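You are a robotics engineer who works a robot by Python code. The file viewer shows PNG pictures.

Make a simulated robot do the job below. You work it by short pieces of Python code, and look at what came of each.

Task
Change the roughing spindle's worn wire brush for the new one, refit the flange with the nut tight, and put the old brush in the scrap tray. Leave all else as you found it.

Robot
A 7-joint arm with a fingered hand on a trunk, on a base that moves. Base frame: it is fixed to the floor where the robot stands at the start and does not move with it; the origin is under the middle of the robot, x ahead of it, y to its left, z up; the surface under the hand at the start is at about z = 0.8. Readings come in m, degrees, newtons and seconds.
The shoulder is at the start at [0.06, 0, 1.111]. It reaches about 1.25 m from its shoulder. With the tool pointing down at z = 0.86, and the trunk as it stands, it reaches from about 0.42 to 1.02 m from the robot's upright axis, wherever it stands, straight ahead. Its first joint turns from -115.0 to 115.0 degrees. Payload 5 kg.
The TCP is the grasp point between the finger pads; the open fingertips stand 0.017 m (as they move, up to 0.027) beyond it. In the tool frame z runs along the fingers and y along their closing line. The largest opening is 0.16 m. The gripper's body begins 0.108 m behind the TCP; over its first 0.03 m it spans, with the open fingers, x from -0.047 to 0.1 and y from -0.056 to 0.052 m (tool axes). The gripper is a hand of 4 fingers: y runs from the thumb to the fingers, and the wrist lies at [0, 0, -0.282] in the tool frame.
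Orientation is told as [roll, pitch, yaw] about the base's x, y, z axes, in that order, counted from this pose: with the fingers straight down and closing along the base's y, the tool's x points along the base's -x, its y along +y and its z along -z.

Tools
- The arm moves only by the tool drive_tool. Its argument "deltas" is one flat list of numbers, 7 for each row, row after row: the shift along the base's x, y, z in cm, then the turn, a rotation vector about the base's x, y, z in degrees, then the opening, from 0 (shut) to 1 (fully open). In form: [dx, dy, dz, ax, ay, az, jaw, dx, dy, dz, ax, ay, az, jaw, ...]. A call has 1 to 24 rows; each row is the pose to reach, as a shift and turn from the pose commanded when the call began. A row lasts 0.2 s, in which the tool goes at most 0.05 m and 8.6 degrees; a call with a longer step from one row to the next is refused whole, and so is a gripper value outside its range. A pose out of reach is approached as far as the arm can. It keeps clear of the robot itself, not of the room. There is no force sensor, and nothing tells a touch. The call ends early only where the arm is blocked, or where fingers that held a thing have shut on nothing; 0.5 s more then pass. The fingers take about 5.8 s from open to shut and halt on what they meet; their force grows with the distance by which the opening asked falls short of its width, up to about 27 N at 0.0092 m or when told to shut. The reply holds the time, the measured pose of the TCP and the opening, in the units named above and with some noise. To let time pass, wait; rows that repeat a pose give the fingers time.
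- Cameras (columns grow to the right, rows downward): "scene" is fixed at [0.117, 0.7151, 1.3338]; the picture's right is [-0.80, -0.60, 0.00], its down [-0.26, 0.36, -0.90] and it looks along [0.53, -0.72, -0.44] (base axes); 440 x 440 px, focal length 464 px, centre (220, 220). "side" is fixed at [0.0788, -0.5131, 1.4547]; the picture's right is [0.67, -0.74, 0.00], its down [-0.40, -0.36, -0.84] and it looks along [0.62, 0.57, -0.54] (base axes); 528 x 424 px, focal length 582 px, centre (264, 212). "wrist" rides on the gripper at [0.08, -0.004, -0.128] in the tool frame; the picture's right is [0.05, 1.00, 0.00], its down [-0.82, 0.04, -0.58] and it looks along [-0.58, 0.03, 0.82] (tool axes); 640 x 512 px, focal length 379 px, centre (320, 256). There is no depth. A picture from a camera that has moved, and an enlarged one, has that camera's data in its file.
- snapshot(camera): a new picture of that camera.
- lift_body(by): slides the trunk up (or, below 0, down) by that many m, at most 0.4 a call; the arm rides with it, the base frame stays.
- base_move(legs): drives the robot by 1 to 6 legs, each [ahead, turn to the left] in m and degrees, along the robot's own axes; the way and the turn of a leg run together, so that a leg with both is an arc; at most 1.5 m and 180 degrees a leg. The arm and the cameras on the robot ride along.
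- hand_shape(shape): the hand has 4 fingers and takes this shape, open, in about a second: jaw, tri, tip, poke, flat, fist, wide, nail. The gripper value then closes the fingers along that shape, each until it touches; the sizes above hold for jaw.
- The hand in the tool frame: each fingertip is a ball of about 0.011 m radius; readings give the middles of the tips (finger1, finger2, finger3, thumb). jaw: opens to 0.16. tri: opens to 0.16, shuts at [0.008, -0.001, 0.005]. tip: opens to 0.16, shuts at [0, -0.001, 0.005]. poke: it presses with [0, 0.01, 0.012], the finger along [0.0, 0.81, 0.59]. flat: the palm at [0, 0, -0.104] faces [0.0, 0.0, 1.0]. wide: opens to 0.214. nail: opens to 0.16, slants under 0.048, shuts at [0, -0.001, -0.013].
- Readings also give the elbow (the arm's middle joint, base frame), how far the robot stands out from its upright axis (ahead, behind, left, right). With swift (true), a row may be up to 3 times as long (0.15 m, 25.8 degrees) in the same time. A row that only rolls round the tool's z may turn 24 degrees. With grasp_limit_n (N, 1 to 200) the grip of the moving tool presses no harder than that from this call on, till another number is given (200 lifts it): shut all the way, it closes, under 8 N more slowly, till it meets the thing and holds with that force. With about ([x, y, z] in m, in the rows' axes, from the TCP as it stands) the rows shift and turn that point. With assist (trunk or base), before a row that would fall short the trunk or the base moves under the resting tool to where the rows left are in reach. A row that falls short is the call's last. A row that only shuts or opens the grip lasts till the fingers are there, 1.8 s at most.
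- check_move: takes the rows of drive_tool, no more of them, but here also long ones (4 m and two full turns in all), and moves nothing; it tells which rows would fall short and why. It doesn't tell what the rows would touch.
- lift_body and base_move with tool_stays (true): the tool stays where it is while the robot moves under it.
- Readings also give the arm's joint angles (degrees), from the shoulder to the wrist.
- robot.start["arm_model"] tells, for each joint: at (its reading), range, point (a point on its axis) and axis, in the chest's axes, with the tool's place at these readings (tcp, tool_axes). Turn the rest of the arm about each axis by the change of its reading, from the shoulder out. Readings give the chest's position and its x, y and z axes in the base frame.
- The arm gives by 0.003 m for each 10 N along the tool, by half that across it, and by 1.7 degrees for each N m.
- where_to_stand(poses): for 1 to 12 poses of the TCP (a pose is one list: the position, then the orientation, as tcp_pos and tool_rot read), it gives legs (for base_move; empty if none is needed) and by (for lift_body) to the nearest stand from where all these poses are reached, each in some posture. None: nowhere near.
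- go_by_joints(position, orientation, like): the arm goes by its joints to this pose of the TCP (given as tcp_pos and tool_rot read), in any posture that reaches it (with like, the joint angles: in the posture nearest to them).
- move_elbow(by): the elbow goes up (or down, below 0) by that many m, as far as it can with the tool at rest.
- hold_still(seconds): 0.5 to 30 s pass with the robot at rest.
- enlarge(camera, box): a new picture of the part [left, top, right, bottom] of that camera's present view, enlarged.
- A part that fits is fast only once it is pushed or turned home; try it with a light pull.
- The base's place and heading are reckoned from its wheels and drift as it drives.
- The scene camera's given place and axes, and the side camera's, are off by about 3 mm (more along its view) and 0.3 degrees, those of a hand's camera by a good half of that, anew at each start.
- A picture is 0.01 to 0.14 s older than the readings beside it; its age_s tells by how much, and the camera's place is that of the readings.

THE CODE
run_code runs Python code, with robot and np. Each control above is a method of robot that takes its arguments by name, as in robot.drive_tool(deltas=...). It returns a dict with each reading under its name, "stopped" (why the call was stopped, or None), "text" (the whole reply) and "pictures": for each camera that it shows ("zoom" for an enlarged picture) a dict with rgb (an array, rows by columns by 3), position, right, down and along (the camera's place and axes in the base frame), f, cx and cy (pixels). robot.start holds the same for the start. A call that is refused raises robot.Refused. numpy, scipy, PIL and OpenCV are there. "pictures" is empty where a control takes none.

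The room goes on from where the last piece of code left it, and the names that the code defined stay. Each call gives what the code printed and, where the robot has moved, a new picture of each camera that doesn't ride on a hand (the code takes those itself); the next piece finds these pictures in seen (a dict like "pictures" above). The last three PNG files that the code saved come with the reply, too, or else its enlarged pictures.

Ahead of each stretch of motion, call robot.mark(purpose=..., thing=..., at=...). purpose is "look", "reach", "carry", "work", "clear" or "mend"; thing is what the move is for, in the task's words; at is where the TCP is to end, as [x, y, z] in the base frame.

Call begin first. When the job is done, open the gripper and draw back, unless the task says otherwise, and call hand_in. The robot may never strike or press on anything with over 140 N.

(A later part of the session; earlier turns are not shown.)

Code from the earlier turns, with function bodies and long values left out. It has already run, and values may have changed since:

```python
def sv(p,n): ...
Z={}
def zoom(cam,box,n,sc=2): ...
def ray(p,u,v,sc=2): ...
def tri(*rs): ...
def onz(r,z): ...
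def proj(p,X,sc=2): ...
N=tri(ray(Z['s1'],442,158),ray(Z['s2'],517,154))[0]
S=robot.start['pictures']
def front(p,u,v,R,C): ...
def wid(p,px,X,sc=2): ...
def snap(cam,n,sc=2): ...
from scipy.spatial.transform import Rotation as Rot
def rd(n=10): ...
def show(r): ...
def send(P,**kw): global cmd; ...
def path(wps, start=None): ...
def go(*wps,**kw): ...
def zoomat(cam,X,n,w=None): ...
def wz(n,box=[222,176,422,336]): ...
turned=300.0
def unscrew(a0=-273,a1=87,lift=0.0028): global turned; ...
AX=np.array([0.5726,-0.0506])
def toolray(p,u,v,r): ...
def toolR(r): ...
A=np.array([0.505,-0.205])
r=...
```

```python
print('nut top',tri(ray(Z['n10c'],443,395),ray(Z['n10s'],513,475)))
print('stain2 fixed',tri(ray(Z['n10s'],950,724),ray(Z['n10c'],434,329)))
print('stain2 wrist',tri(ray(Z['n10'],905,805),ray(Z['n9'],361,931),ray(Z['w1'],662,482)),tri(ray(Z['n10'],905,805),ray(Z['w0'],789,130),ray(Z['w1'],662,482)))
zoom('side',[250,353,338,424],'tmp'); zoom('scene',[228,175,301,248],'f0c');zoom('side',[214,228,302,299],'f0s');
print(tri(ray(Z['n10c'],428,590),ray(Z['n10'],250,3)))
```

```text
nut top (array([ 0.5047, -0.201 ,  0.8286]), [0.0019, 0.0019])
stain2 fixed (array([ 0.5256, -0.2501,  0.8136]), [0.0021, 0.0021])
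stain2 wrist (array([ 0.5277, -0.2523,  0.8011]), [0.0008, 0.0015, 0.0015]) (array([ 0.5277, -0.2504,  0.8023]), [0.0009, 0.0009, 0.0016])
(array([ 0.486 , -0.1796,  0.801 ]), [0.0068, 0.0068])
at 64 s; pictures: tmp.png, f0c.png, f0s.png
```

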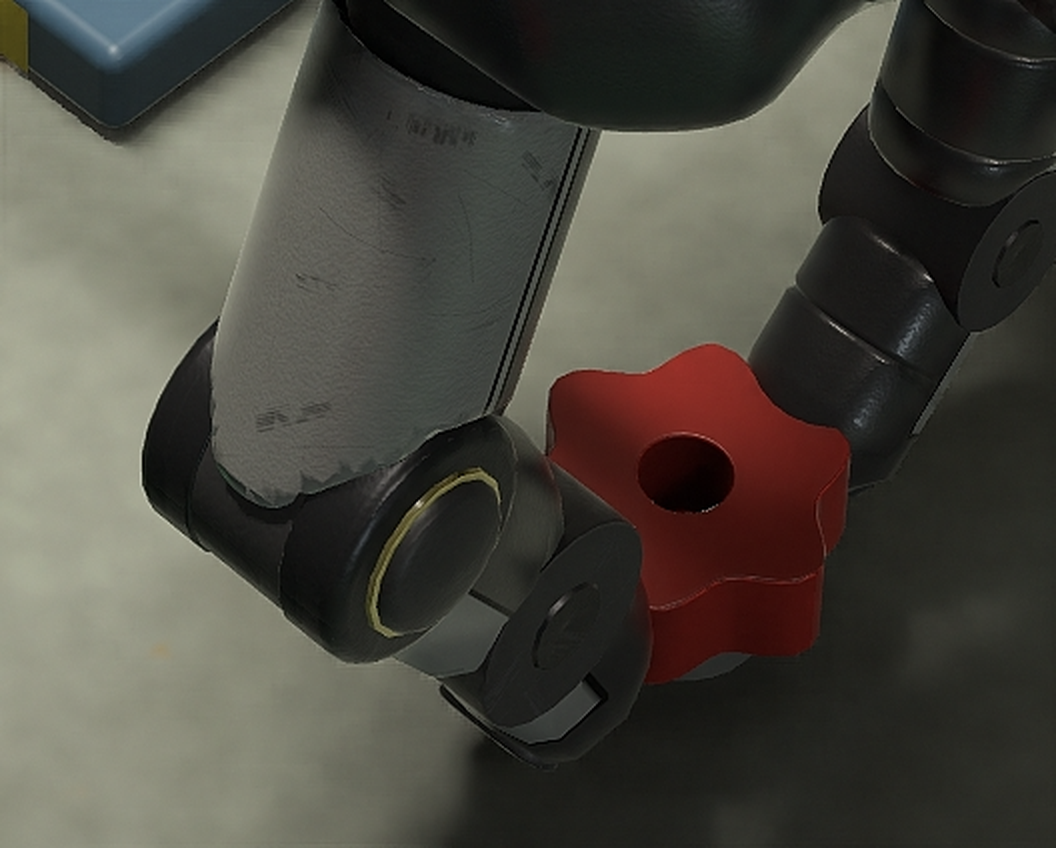

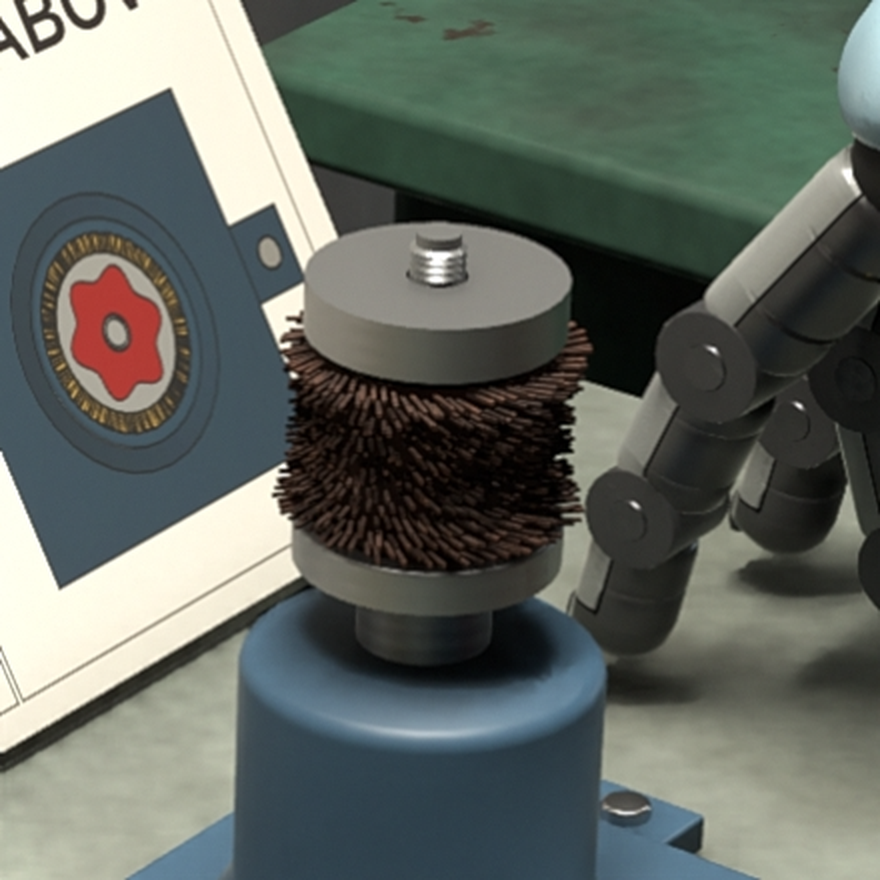

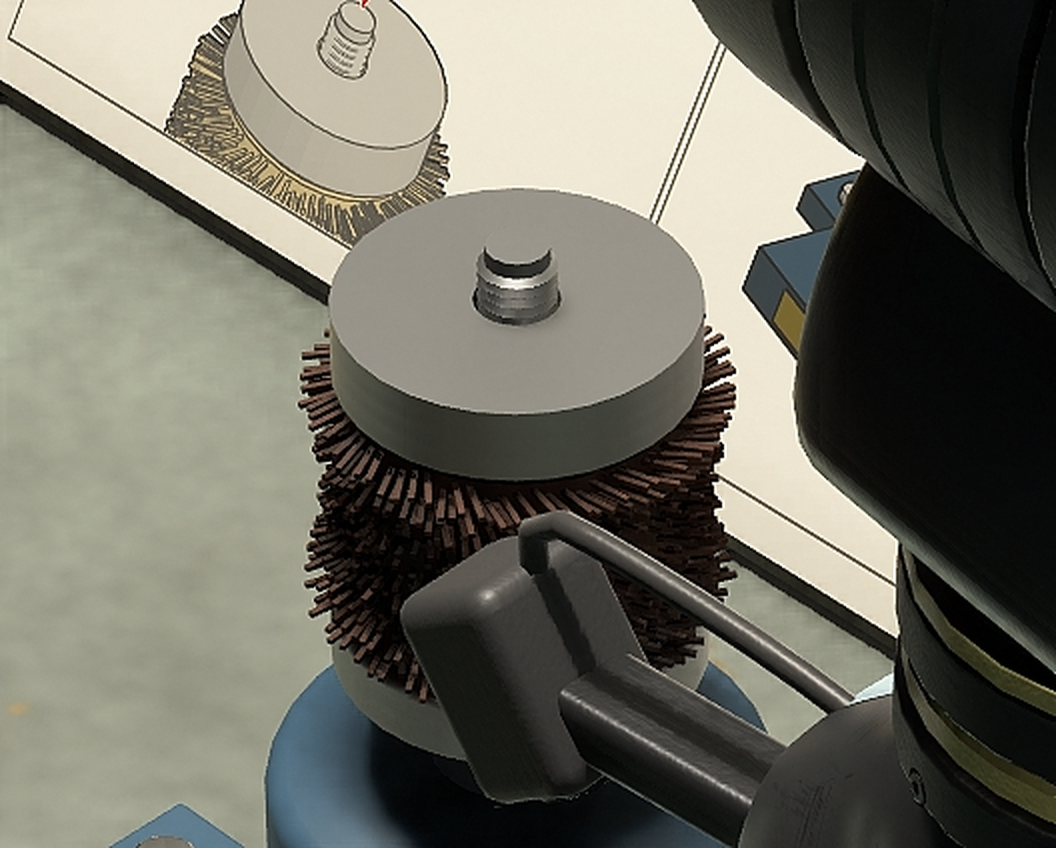

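```python
robot.mark(purpose='carry',thing='nut',at=[*A,0.820])
r=go([*A,0.820,-93,0,.003])
p=Z['n10c']; 
zoomat('scene',[*A,0.815],'n11c');wz('n11',[222,160,422,320]);
```

```text
t 64.2 stop None pos [0.506, -0.2048, 0.8226] rot [-0.1, -0.1, -93.2] gap 0.0282 j [32.6, 30.6, 9.1, 129.2, -13.3, 20.9, -9.2] 
  tips [[0.0295, 0.0947, 0.0035], [0.0003, 0.024, 0.0061], [-0.0306, 0.0944, 0.0039], [0.0005, -0.0245, 0.0027]] cmd [  0.505  -0.205   0.82  -93.      0.   ]
at 64 s; pictures: scene, side, n11c.png, n11.png
```

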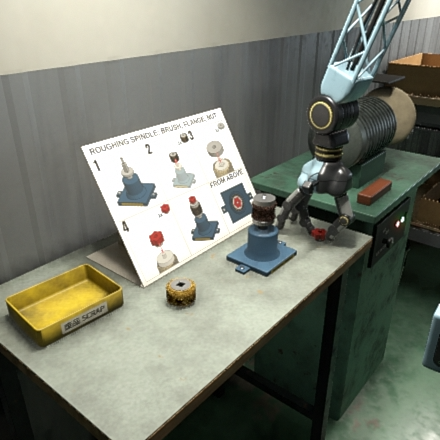

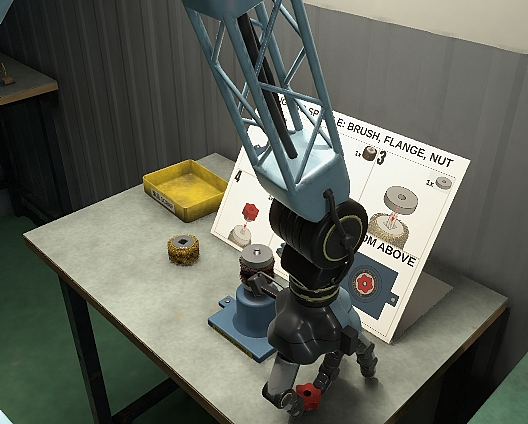

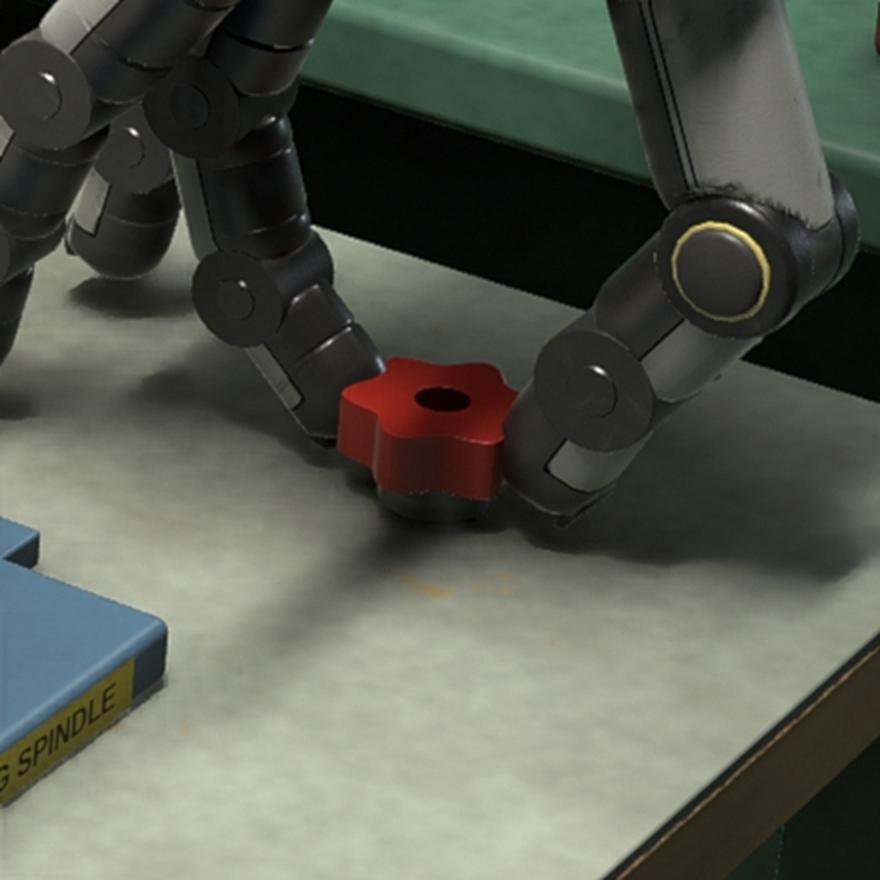

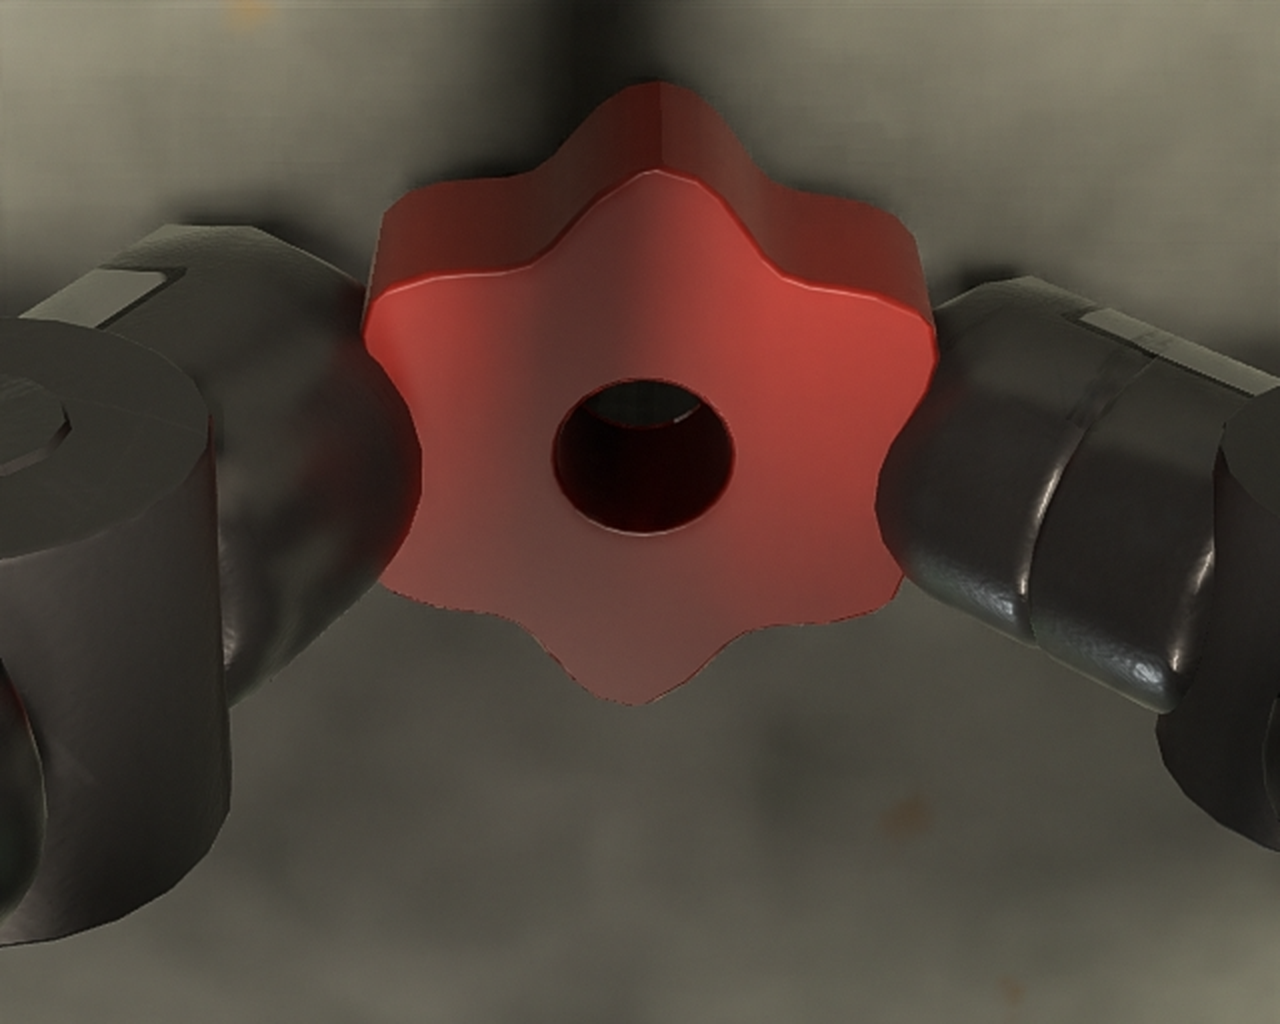

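```python
from scipy.optimize import least_squares
obs=[('n1',692,513,0),('n2',652,468,0),('n3',654,450,0),('n4',677,492,.25),('n5',631,479,1.25),('n6',637,463,2.75),('n7',629,452,4.3),('n8',636,457,5.75),('n9',645,455,None)]
def res(x):
    out=[]
    for n,u,v,h in obs:
        p=Z[n]; o,d=ray(p,u,v); o=o+p['right']*x[3]+p['down']*x[4]
        X=np.array(x[:3])+([0,0,h/1000] if h is not None else [0.0012,0.0031,0.0094])
        out+=list((onz((o,d),X[2])-X)[:2]*1000)
    return out+[(x[2]-0.9705)*1000]
s=least_squares(res,[.572,-.051,.97,0,0]); print(s.x,np.array(s.fun)[:-1].reshape(-1,2))
WC=s.x[3:5]; AX=s.x[:2].copy()
robot.mark(purpose='clear',thing='nut',at=[*A,0.87])
r=go([*A,0.820,-93,0.044],[*A,0.87,-93,0.054,.025])
wz('n12',[222,100,422,260])
robot.mark(purpose='reach',thing='flange',at=[*AX,0.9495])
r=go([0.512,-0.195,0.945,-93,0.064,.04],[0.535,-0.14,0.99,-93,0.064,.04],[0.565,-0.07,0.995,-93,0.064,.04],[*AX,0.975,-93,0.064,.015])
wz('f1',[202,110,442,302]); zoom('scene',[228,175,301,248],'f1c');zoomat('scene',[*A,0.815],'n12c');
```

```text
[ 0.572  -0.0515  0.9706 -0.0003  0.0005] [[ 0.7407  0.4214]
 [-0.2559  0.3394]
 [ 1.1029 -0.532 ]
 [-0.0285  0.2037]
 [ 0.1021  0.4017]
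 [-0.7024  0.3766]
 [-0.3087  0.3166]
 [ 0.1504 -0.6305]
 [-0.8006 -0.897 ]]
t 67.0 stop None pos [0.5043, -0.206, 0.868] rot [-0.1, -0.1, -93.2] gap 0.0543 j [35.9, 25.4, 12.8, 129.1, -12.5, 26.5, -9.9] 
  tips [[0.0302, 0.1244, -0.015], [-0.0003, 0.0369, 0.0064], [-0.03, 0.1253, -0.0149], [0.0004, -0.0383, 0.0041]] cmd [  0.505  -0.205   0.87  -93.      0.054]
t 69.1 stop None pos [0.5722, -0.0513, 0.9763] rot [-0.2, -0.2, -93.2] gap 0.0639 j [22.5, 17.2, 19.3, 123.0, -8.8, 41.2, 5.8] 
  tips [[0.0302, 0.1244, -0.015], [-0.0001, 0.044, 0.0057], [-0.03, 0.1253, -0.0149], [0.0002, -0.0436, 0.0041]] cmd [  0.572   -0.0515   0.975  -93.       0.064 ]
at 69 s; pictures: scene, side, f1.png, f1c.png, n12c.png
```

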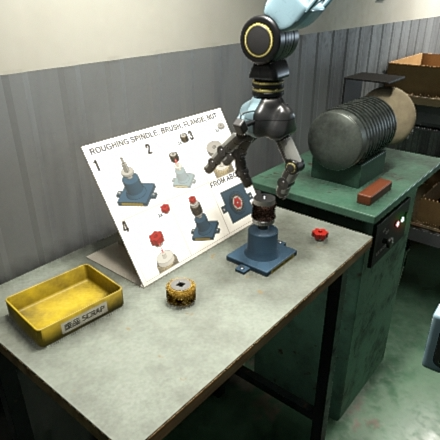

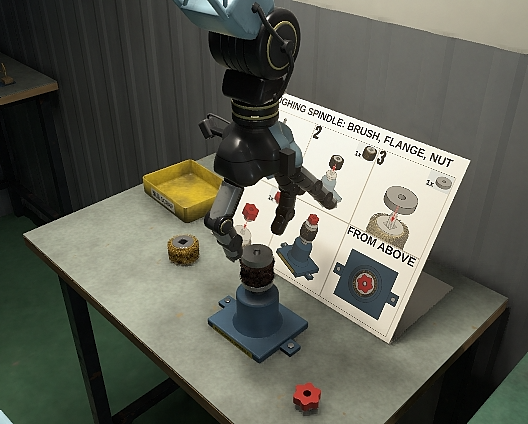

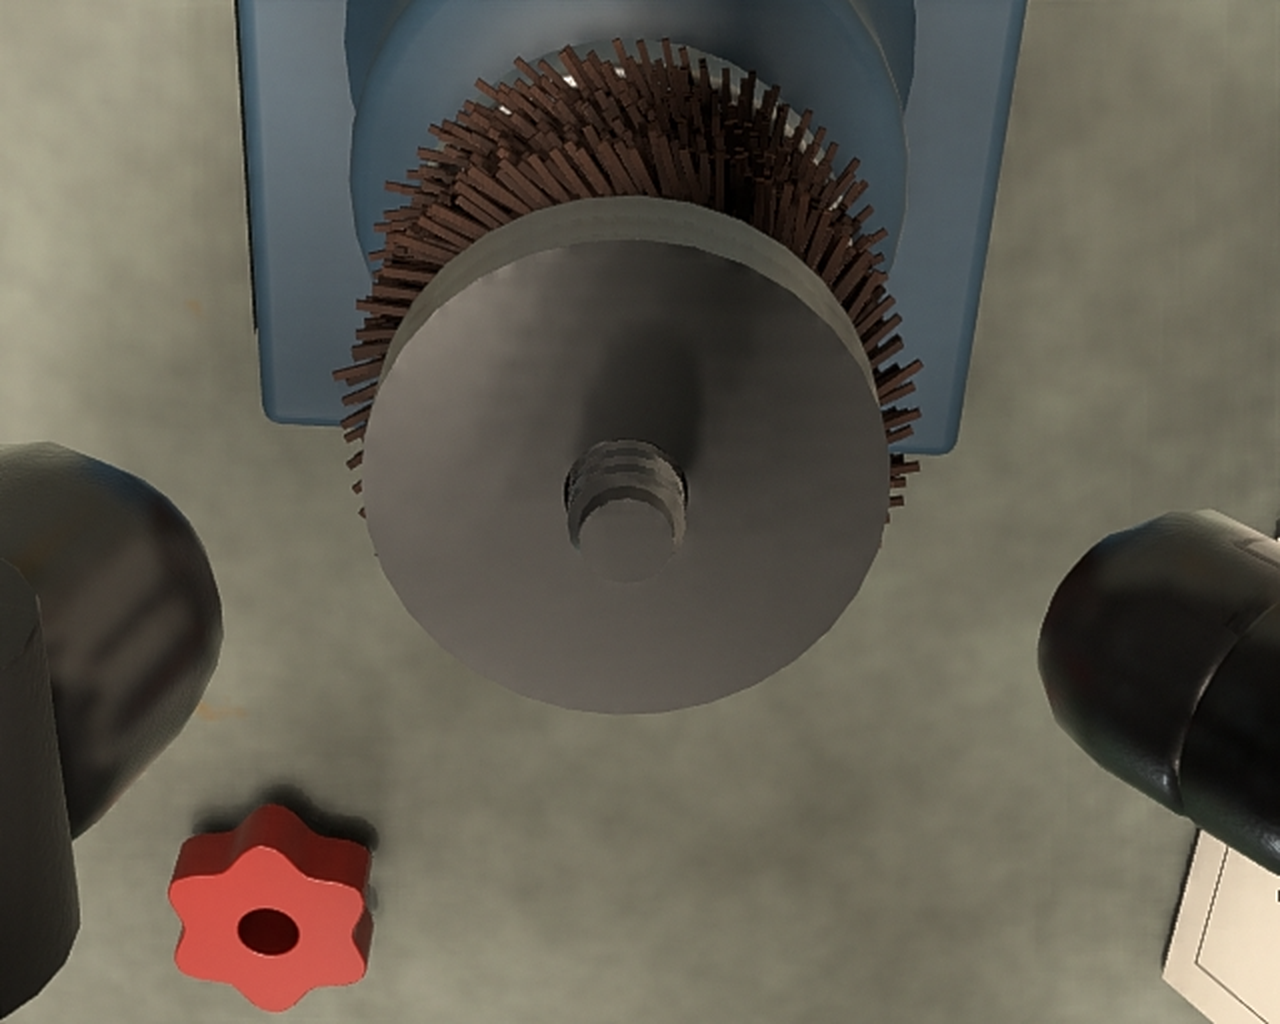

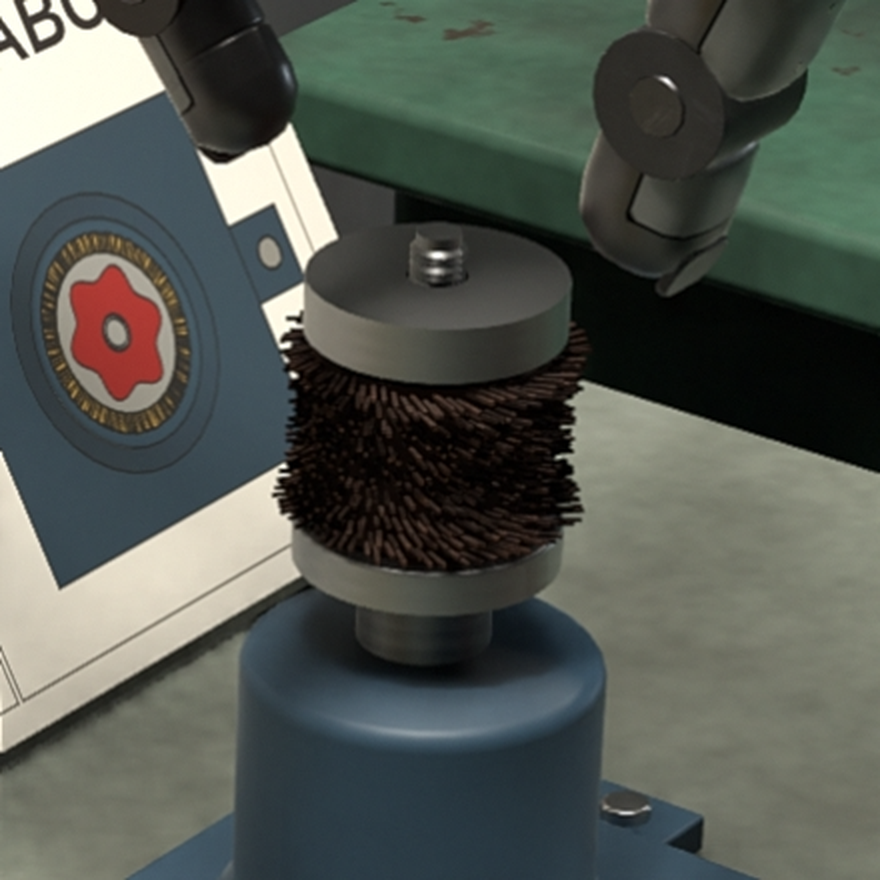

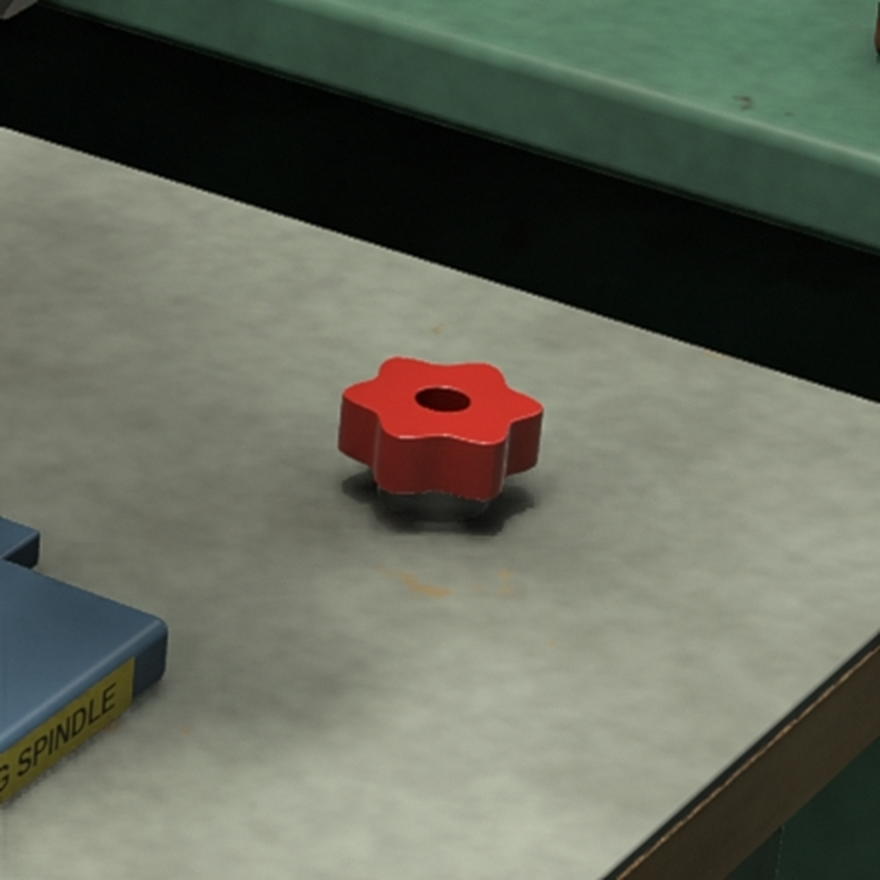

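```python
def wray(p,u,v):
    o,d=ray(p,u,v); return o+p['right']*WC[0]+p['down']*WC[1],d
def circ(p,pts,z,rf=None):
    rf=rf or wray
    P=np.array([onz(rf(p,*c),z)[:2] for c in pts]); m=P.mean(0); Q=P-m
    s=np.linalg.lstsq(np.c_[2*Q,np.ones(len(Q))],(Q**2).sum(1),rcond=None)[0]
    R=np.sqrt(s[2]+s[:2]@s[:2]); return m+s[:2],round(R,5),round(np.std(np.linalg.norm(Q-s[:2],axis=1)),5)
print(circ(Z['f1'],[(363,485),(890,490),(625,714),(630,239)],0.9486))
print('nut',onz(wray(Z['f1'],268,931),0.825),onz(wray(Z['n11'],644,457),0.825))
r=go([*AX,0.957,-93,0.062,.01],[*AX,0.9495,-93,0.060,.004])
zoom('scene',[228,175,301,248],'f2c');zoom('side',[214,228,302,299],'f2s');wz('f2',[202,140,442,332]);
```

```text
(array([ 0.5701, -0.0531]), np.float64(0.02276), np.float64(3e-05))
nut [ 0.5044 -0.2051  0.825 ] [ 0.5046 -0.2022  0.825 ]
t 70.3 stop None pos [0.5717, -0.0519, 0.9493] rot [-0.1, -0.1, -93.2] gap 0.0595 j [21.8, 19.5, 18.5, 123.9, -10.0, 38.0, 6.8] 
  tips [[0.0297, 0.1251, -0.015], [0.0004, 0.0395, 0.006], [-0.03, 0.1253, -0.0149], [-0.0003, -0.0431, 0.0051]] cmd [  0.572   -0.0515   0.9495 -93.       0.06  ]
at 70 s; pictures: scene, side, f2c.png, f2s.png, f2.png
```

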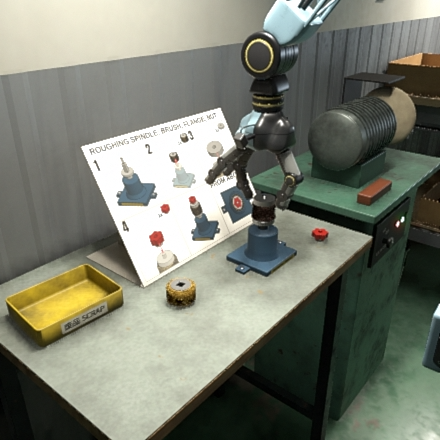

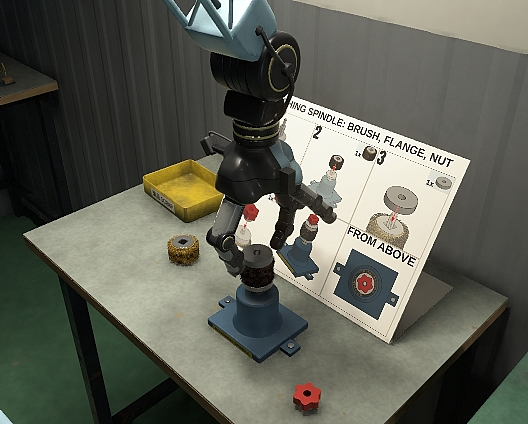

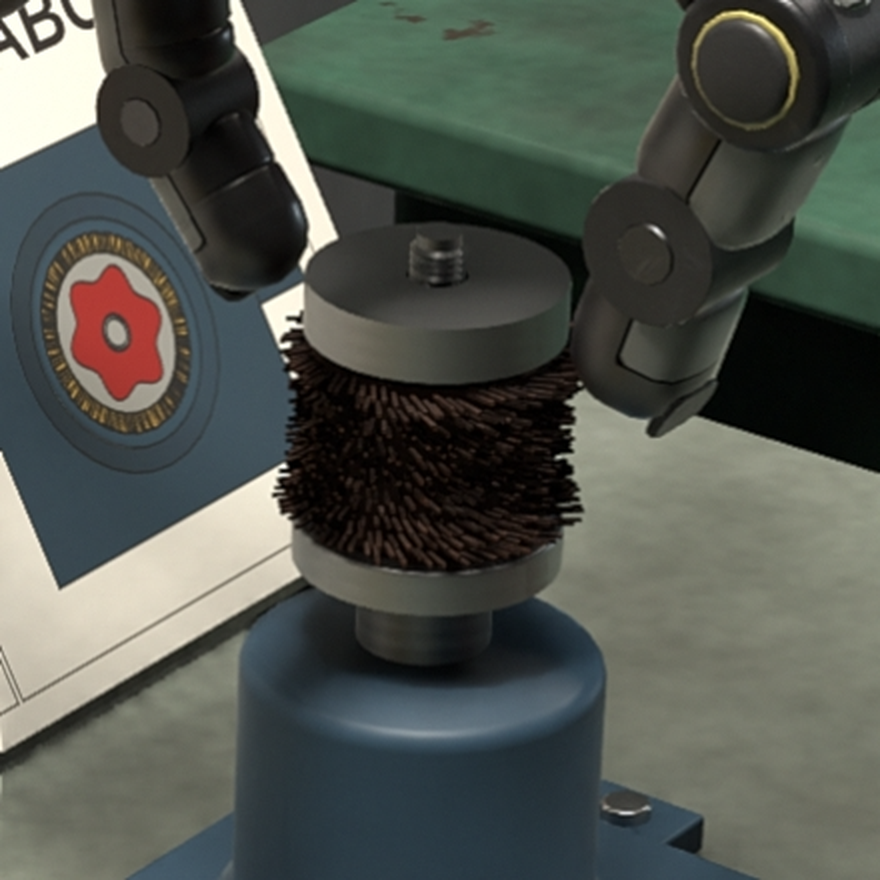

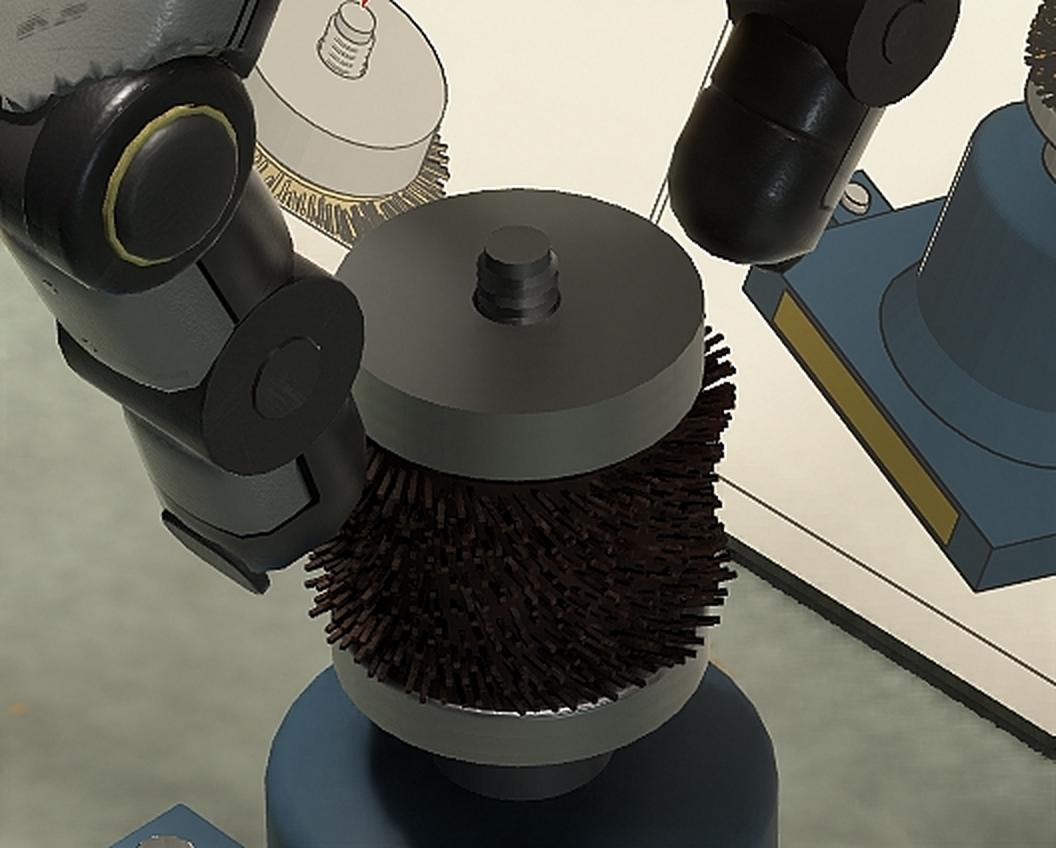

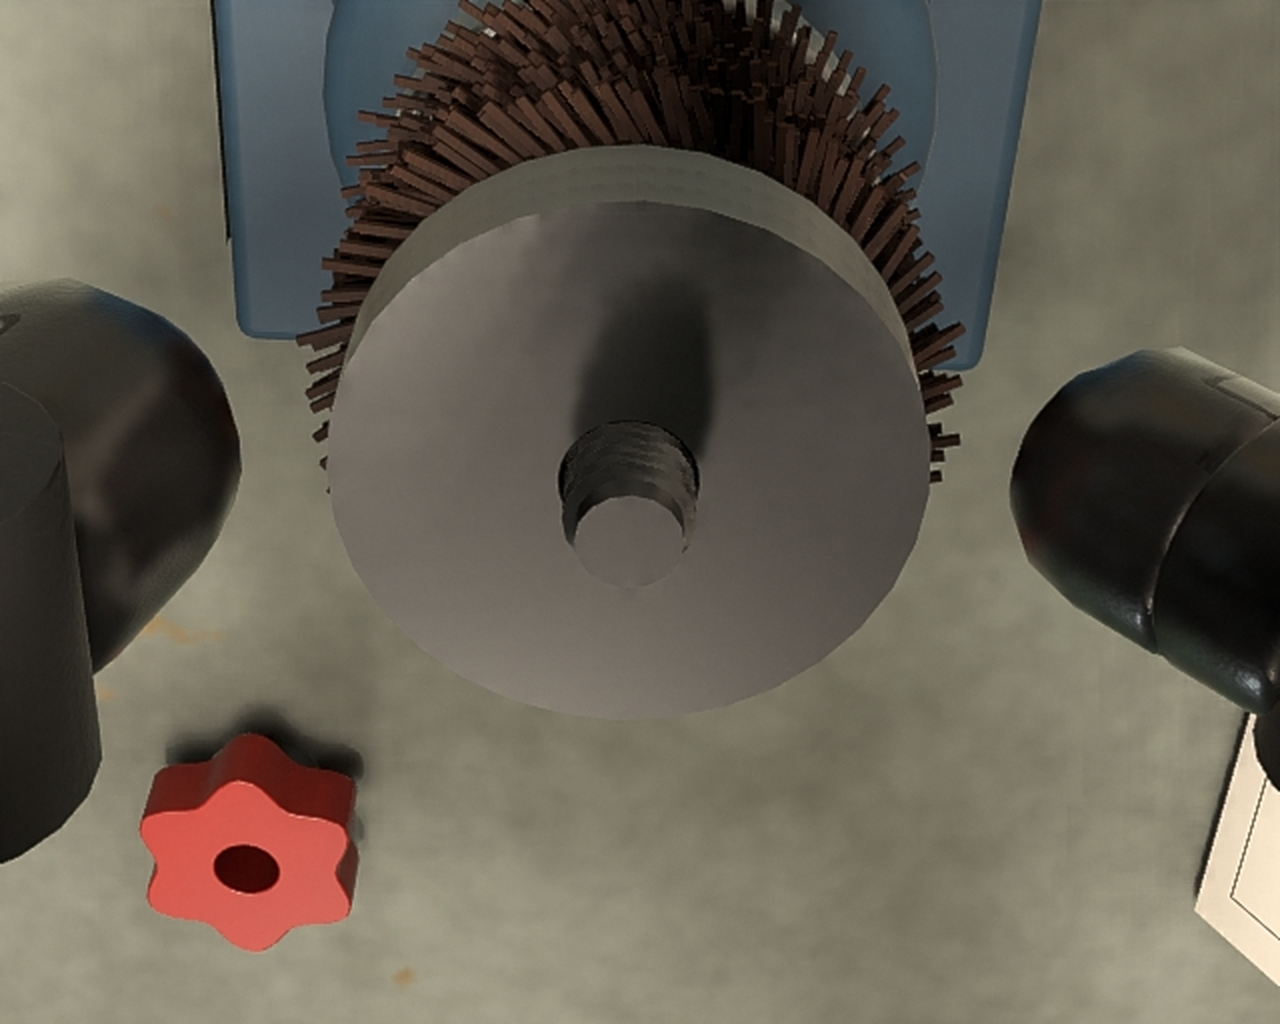

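```python
p=Z['f2']; R=toolR(r)
TC={k:R.T@p[k] for k in ['right','down','along']}; TC['position']=R.T@(p['position']-np.array(r['tcp_pos'])); print(TC)
R0=toolR(robot.start); p0=Z['w0']; print({k:R0.T@p0[k] for k in ['right','down','along']},R0.T@(p0['position']-np.array(robot.start['tcp_pos'])))
TC['position']=TC['position']+TC['right']*WC[0]+TC['down']*WC[1]
def tp(p): q=dict(p); q.update(TC); return q
def tray_(p,u,v): return ray(tp(p),u,v)
for z in [0,0.001,0.002]: print(z,circ(Z['f2'],[(329,470),(930,475),(625,720),(632,201)],z,tray_))
for z in [0.026,0.027,0.028]: print(z,circ(Z['f1'],[(363,485),(890,490),(625,714),(630,239)],z,tray_))
print(proj(tp(p),[0,.040,.006]),proj(tp(p),[0,-.042,.004]),proj(tp(p),[0,.029,.006]),proj(tp(p),[0,-.030,.004]))
```

```text
{'right': array([ 0.0536,  0.9986, -0.0012]), 'down': array([-0.8139,  0.0429, -0.5796]), 'along': array([-0.5786,  0.0319,  0.8151]), 'position': array([ 0.0804, -0.0048, -0.1281])}
{'right': array([ 0.0523,  0.9987, -0.0021]), 'down': array([-0.8162,  0.0415, -0.5764]), 'along': array([-0.5755,  0.0319,  0.8171])} [ 0.0808 -0.003  -0.1277]
0 (array([ 0.0012, -0.0007]), np.float64(0.02236), np.float64(7e-05))
0.001 (array([ 0.0006, -0.0006]), np.float64(0.02253), np.float64(7e-05))
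0.002 (array([-0.    , -0.0006]), np.float64(0.0227), np.float64(7e-05))
0.026 (array([ 0.    , -0.0008]), np.float64(0.02242), np.float64(2e-05))
0.027 (array([-0.0005, -0.0008]), np.float64(0.02256), np.float64(2e-05))
0.028 (array([-0.001 , -0.0008]), np.float64(0.02271), np.float64(2e-05))
[1150.923   478.8229] [ 83.0314 443.724 ] [1010.4965  472.4218] [242.4016 450.9547]
at 70 s; pictures: none, as the robot has not moved
```

```python
r=go([*AX,0.9495,-93,0.0],grasp_limit_n=18)
wz('f3',[202,140,442,332]);
if 0.040<r['finger_gap']<0.047:
    robot.mark(purpose='carry',thing='flange',at=[0.505,-0.203,0.836])
    r=go([*AX,0.972,-93,0.0,.006],[*AX,0.982,-93,0.0,.01])
zoom('scene',[228,165,301,238],'f4c');zoom('side',[214,214,302,285],'f4s');wz('f4',[202,140,442,332]);
```

```text
t 71.6 stop None pos [0.5727, -0.052, 0.9511] rot [0.0, -0.1, -93.2] gap 0.0446 j [21.8, 19.4, 18.5, 123.9, -10.0, 38.0, 6.8] 
  tips [[0.0297, 0.1177, -0.0105], [0.0003, 0.0313, 0.0056], [-0.0302, 0.1193, -0.0093], [-0.0001, -0.034, 0.0039]] cmd [  0.572   -0.0515   0.9495 -93.       0.    ]
t 73.1 stop None pos [0.5715, -0.0517, 0.9816] rot [-0.1, -0.1, -93.2] gap 0.0421 j [22.6, 16.5, 19.1, 122.9, -8.2, 41.7, 5.0] 
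  tips [[0.0308, 0.0993, 0.0026], [-0.0001, 0.0309, 0.0058], [-0.0298, 0.0995, 0.002], [-0.0002, -0.0311, 0.0036]] cmd [  0.572   -0.0515   0.982  -93.       0.    ]
at 73 s; pictures: scene, side, f4c.png, f4s.png, f4.png
```

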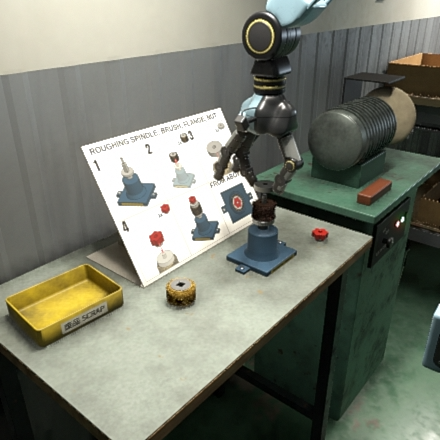

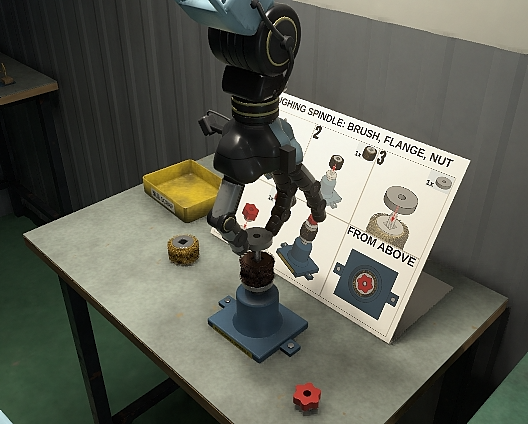

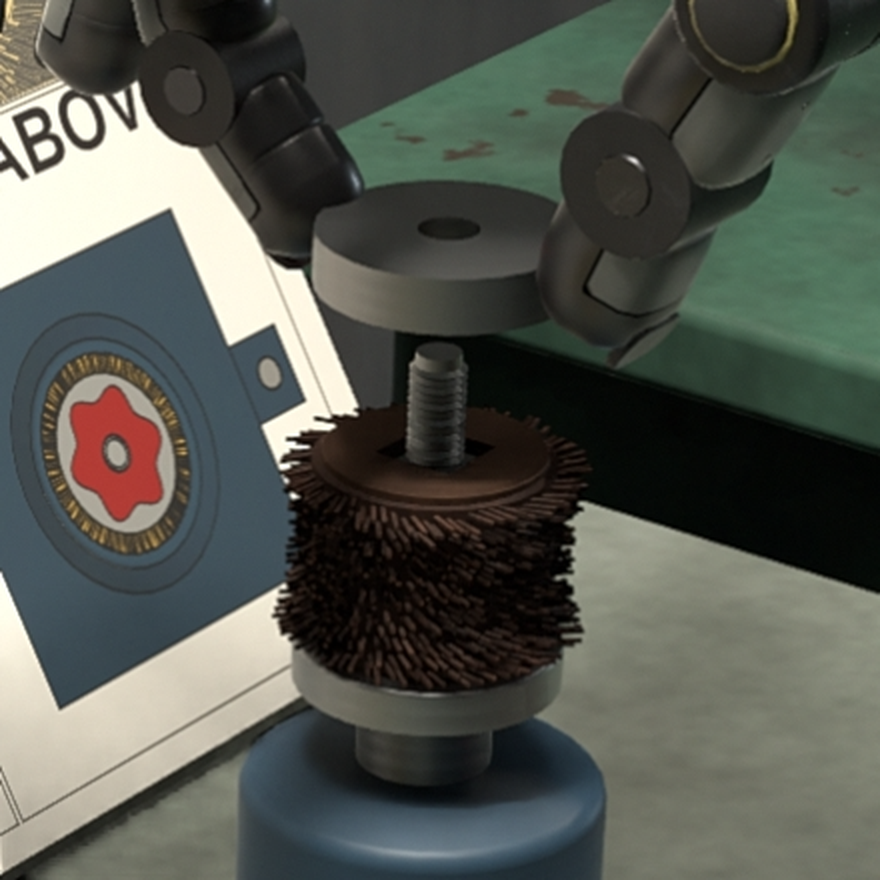

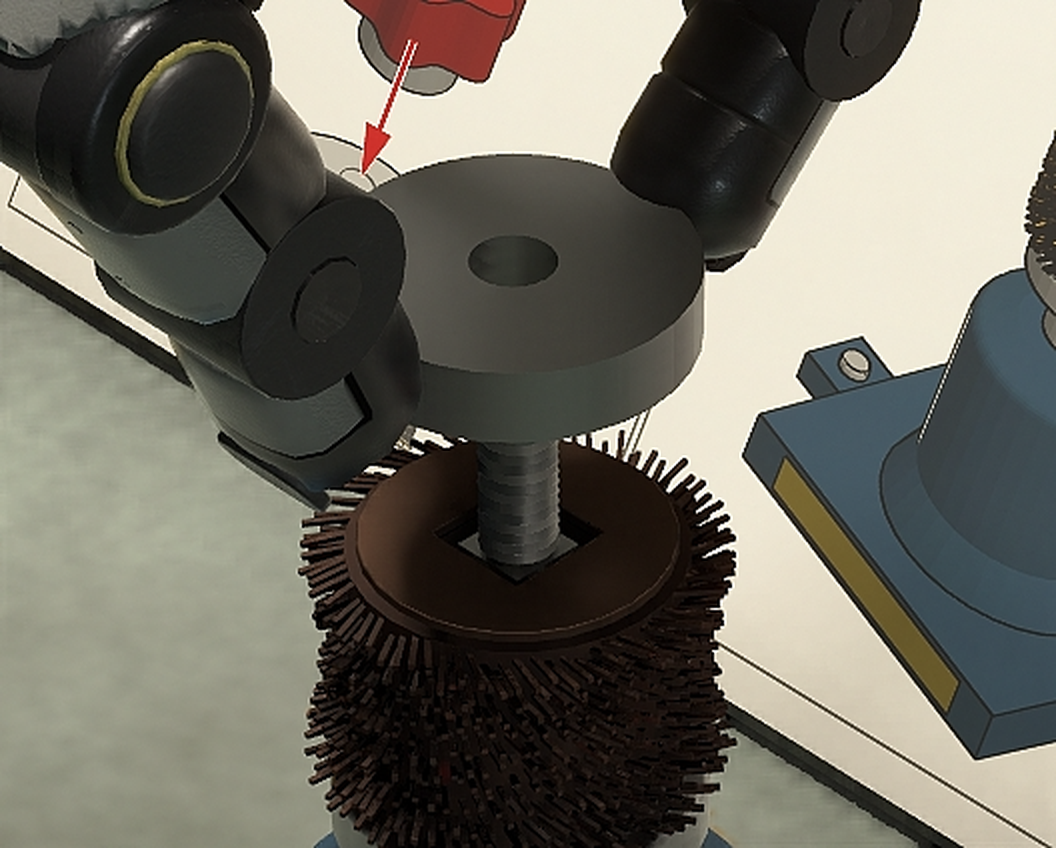

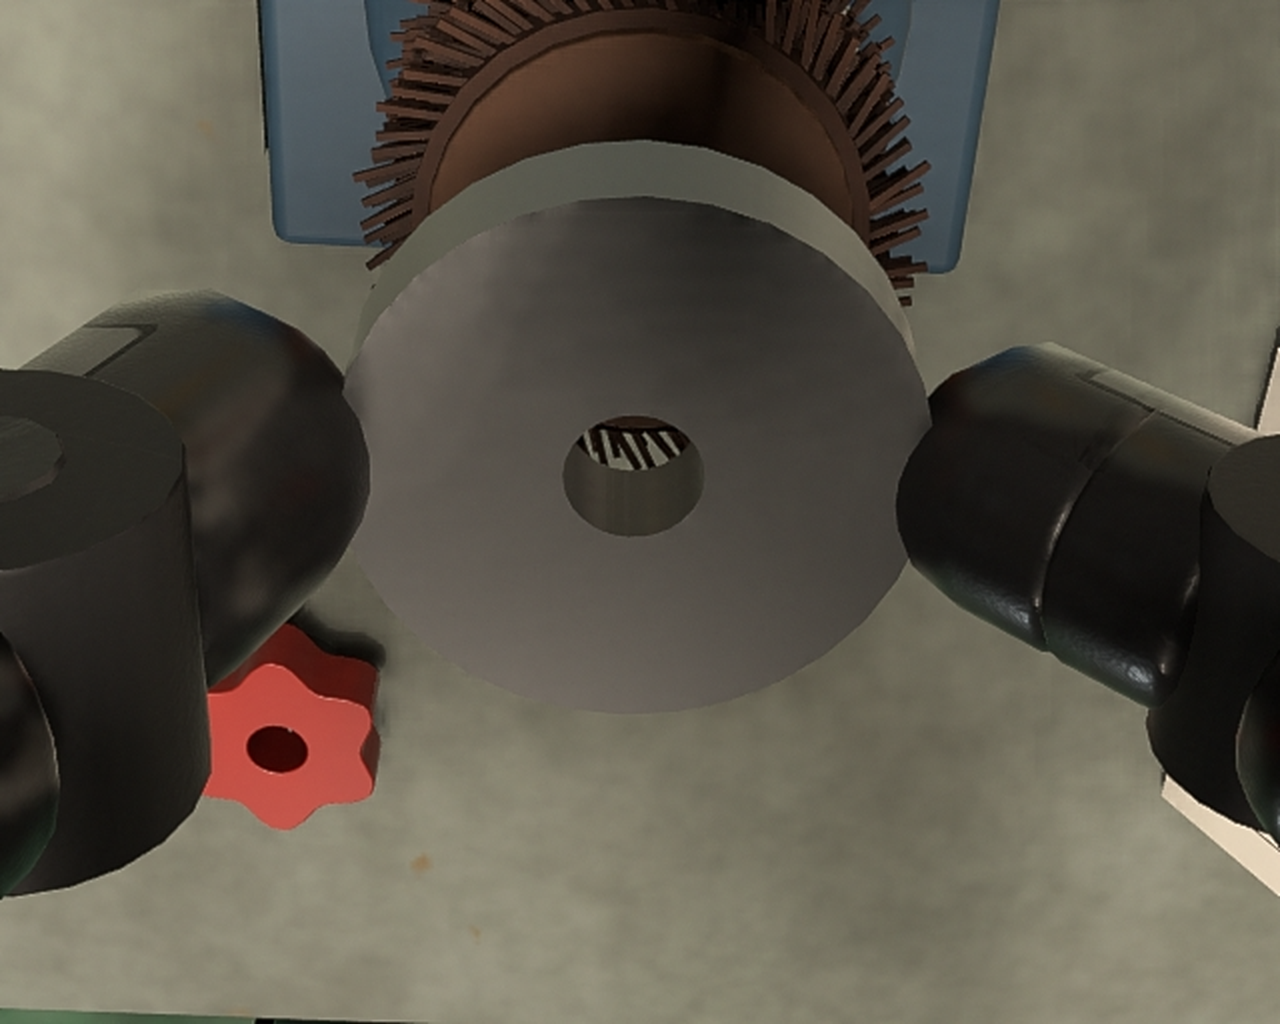

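```python
print('flange-N',tri(ray(Z['f4c'],448,228),ray(Z['f4s'],513,261))[0]-N)
F=np.array([0.505,-0.2035])
r=go([0.562,-0.08,0.992,-93,0,.02],[0.53,-0.155,0.98,-93,0,.03],[0.51,-0.196,0.935,-93,0,.035],[*F,0.865,-93,0,.03],[*F,0.843,-93,0,.011],[*F,0.8358,-93,0,.003])
wz('f5',[202,140,442,332]); zoomat('scene',[*A,0.815],'f5c');zoomat('side',[*A,0.815],'f5s');
```

```text
flange-N [-0.0007 -0.0002  0.0093]
t 76.4 stop None pos [0.505, -0.2031, 0.8358] rot [-0.1, -0.1, -93.2] gap 0.0421 j [33.5, 29.0, 10.3, 129.5, -13.4, 22.5, -8.9] 
  tips [[0.03, 0.0961, 0.0046], [-0.0001, 0.0309, 0.0058], [-0.0303, 0.0961, 0.0043], [-0.0002, -0.0311, 0.0036]] cmd [  0.505   -0.2035   0.8358 -93.       0.    ]
at 76 s; pictures: scene, side, f5.png, f5c.png, f5s.png
```

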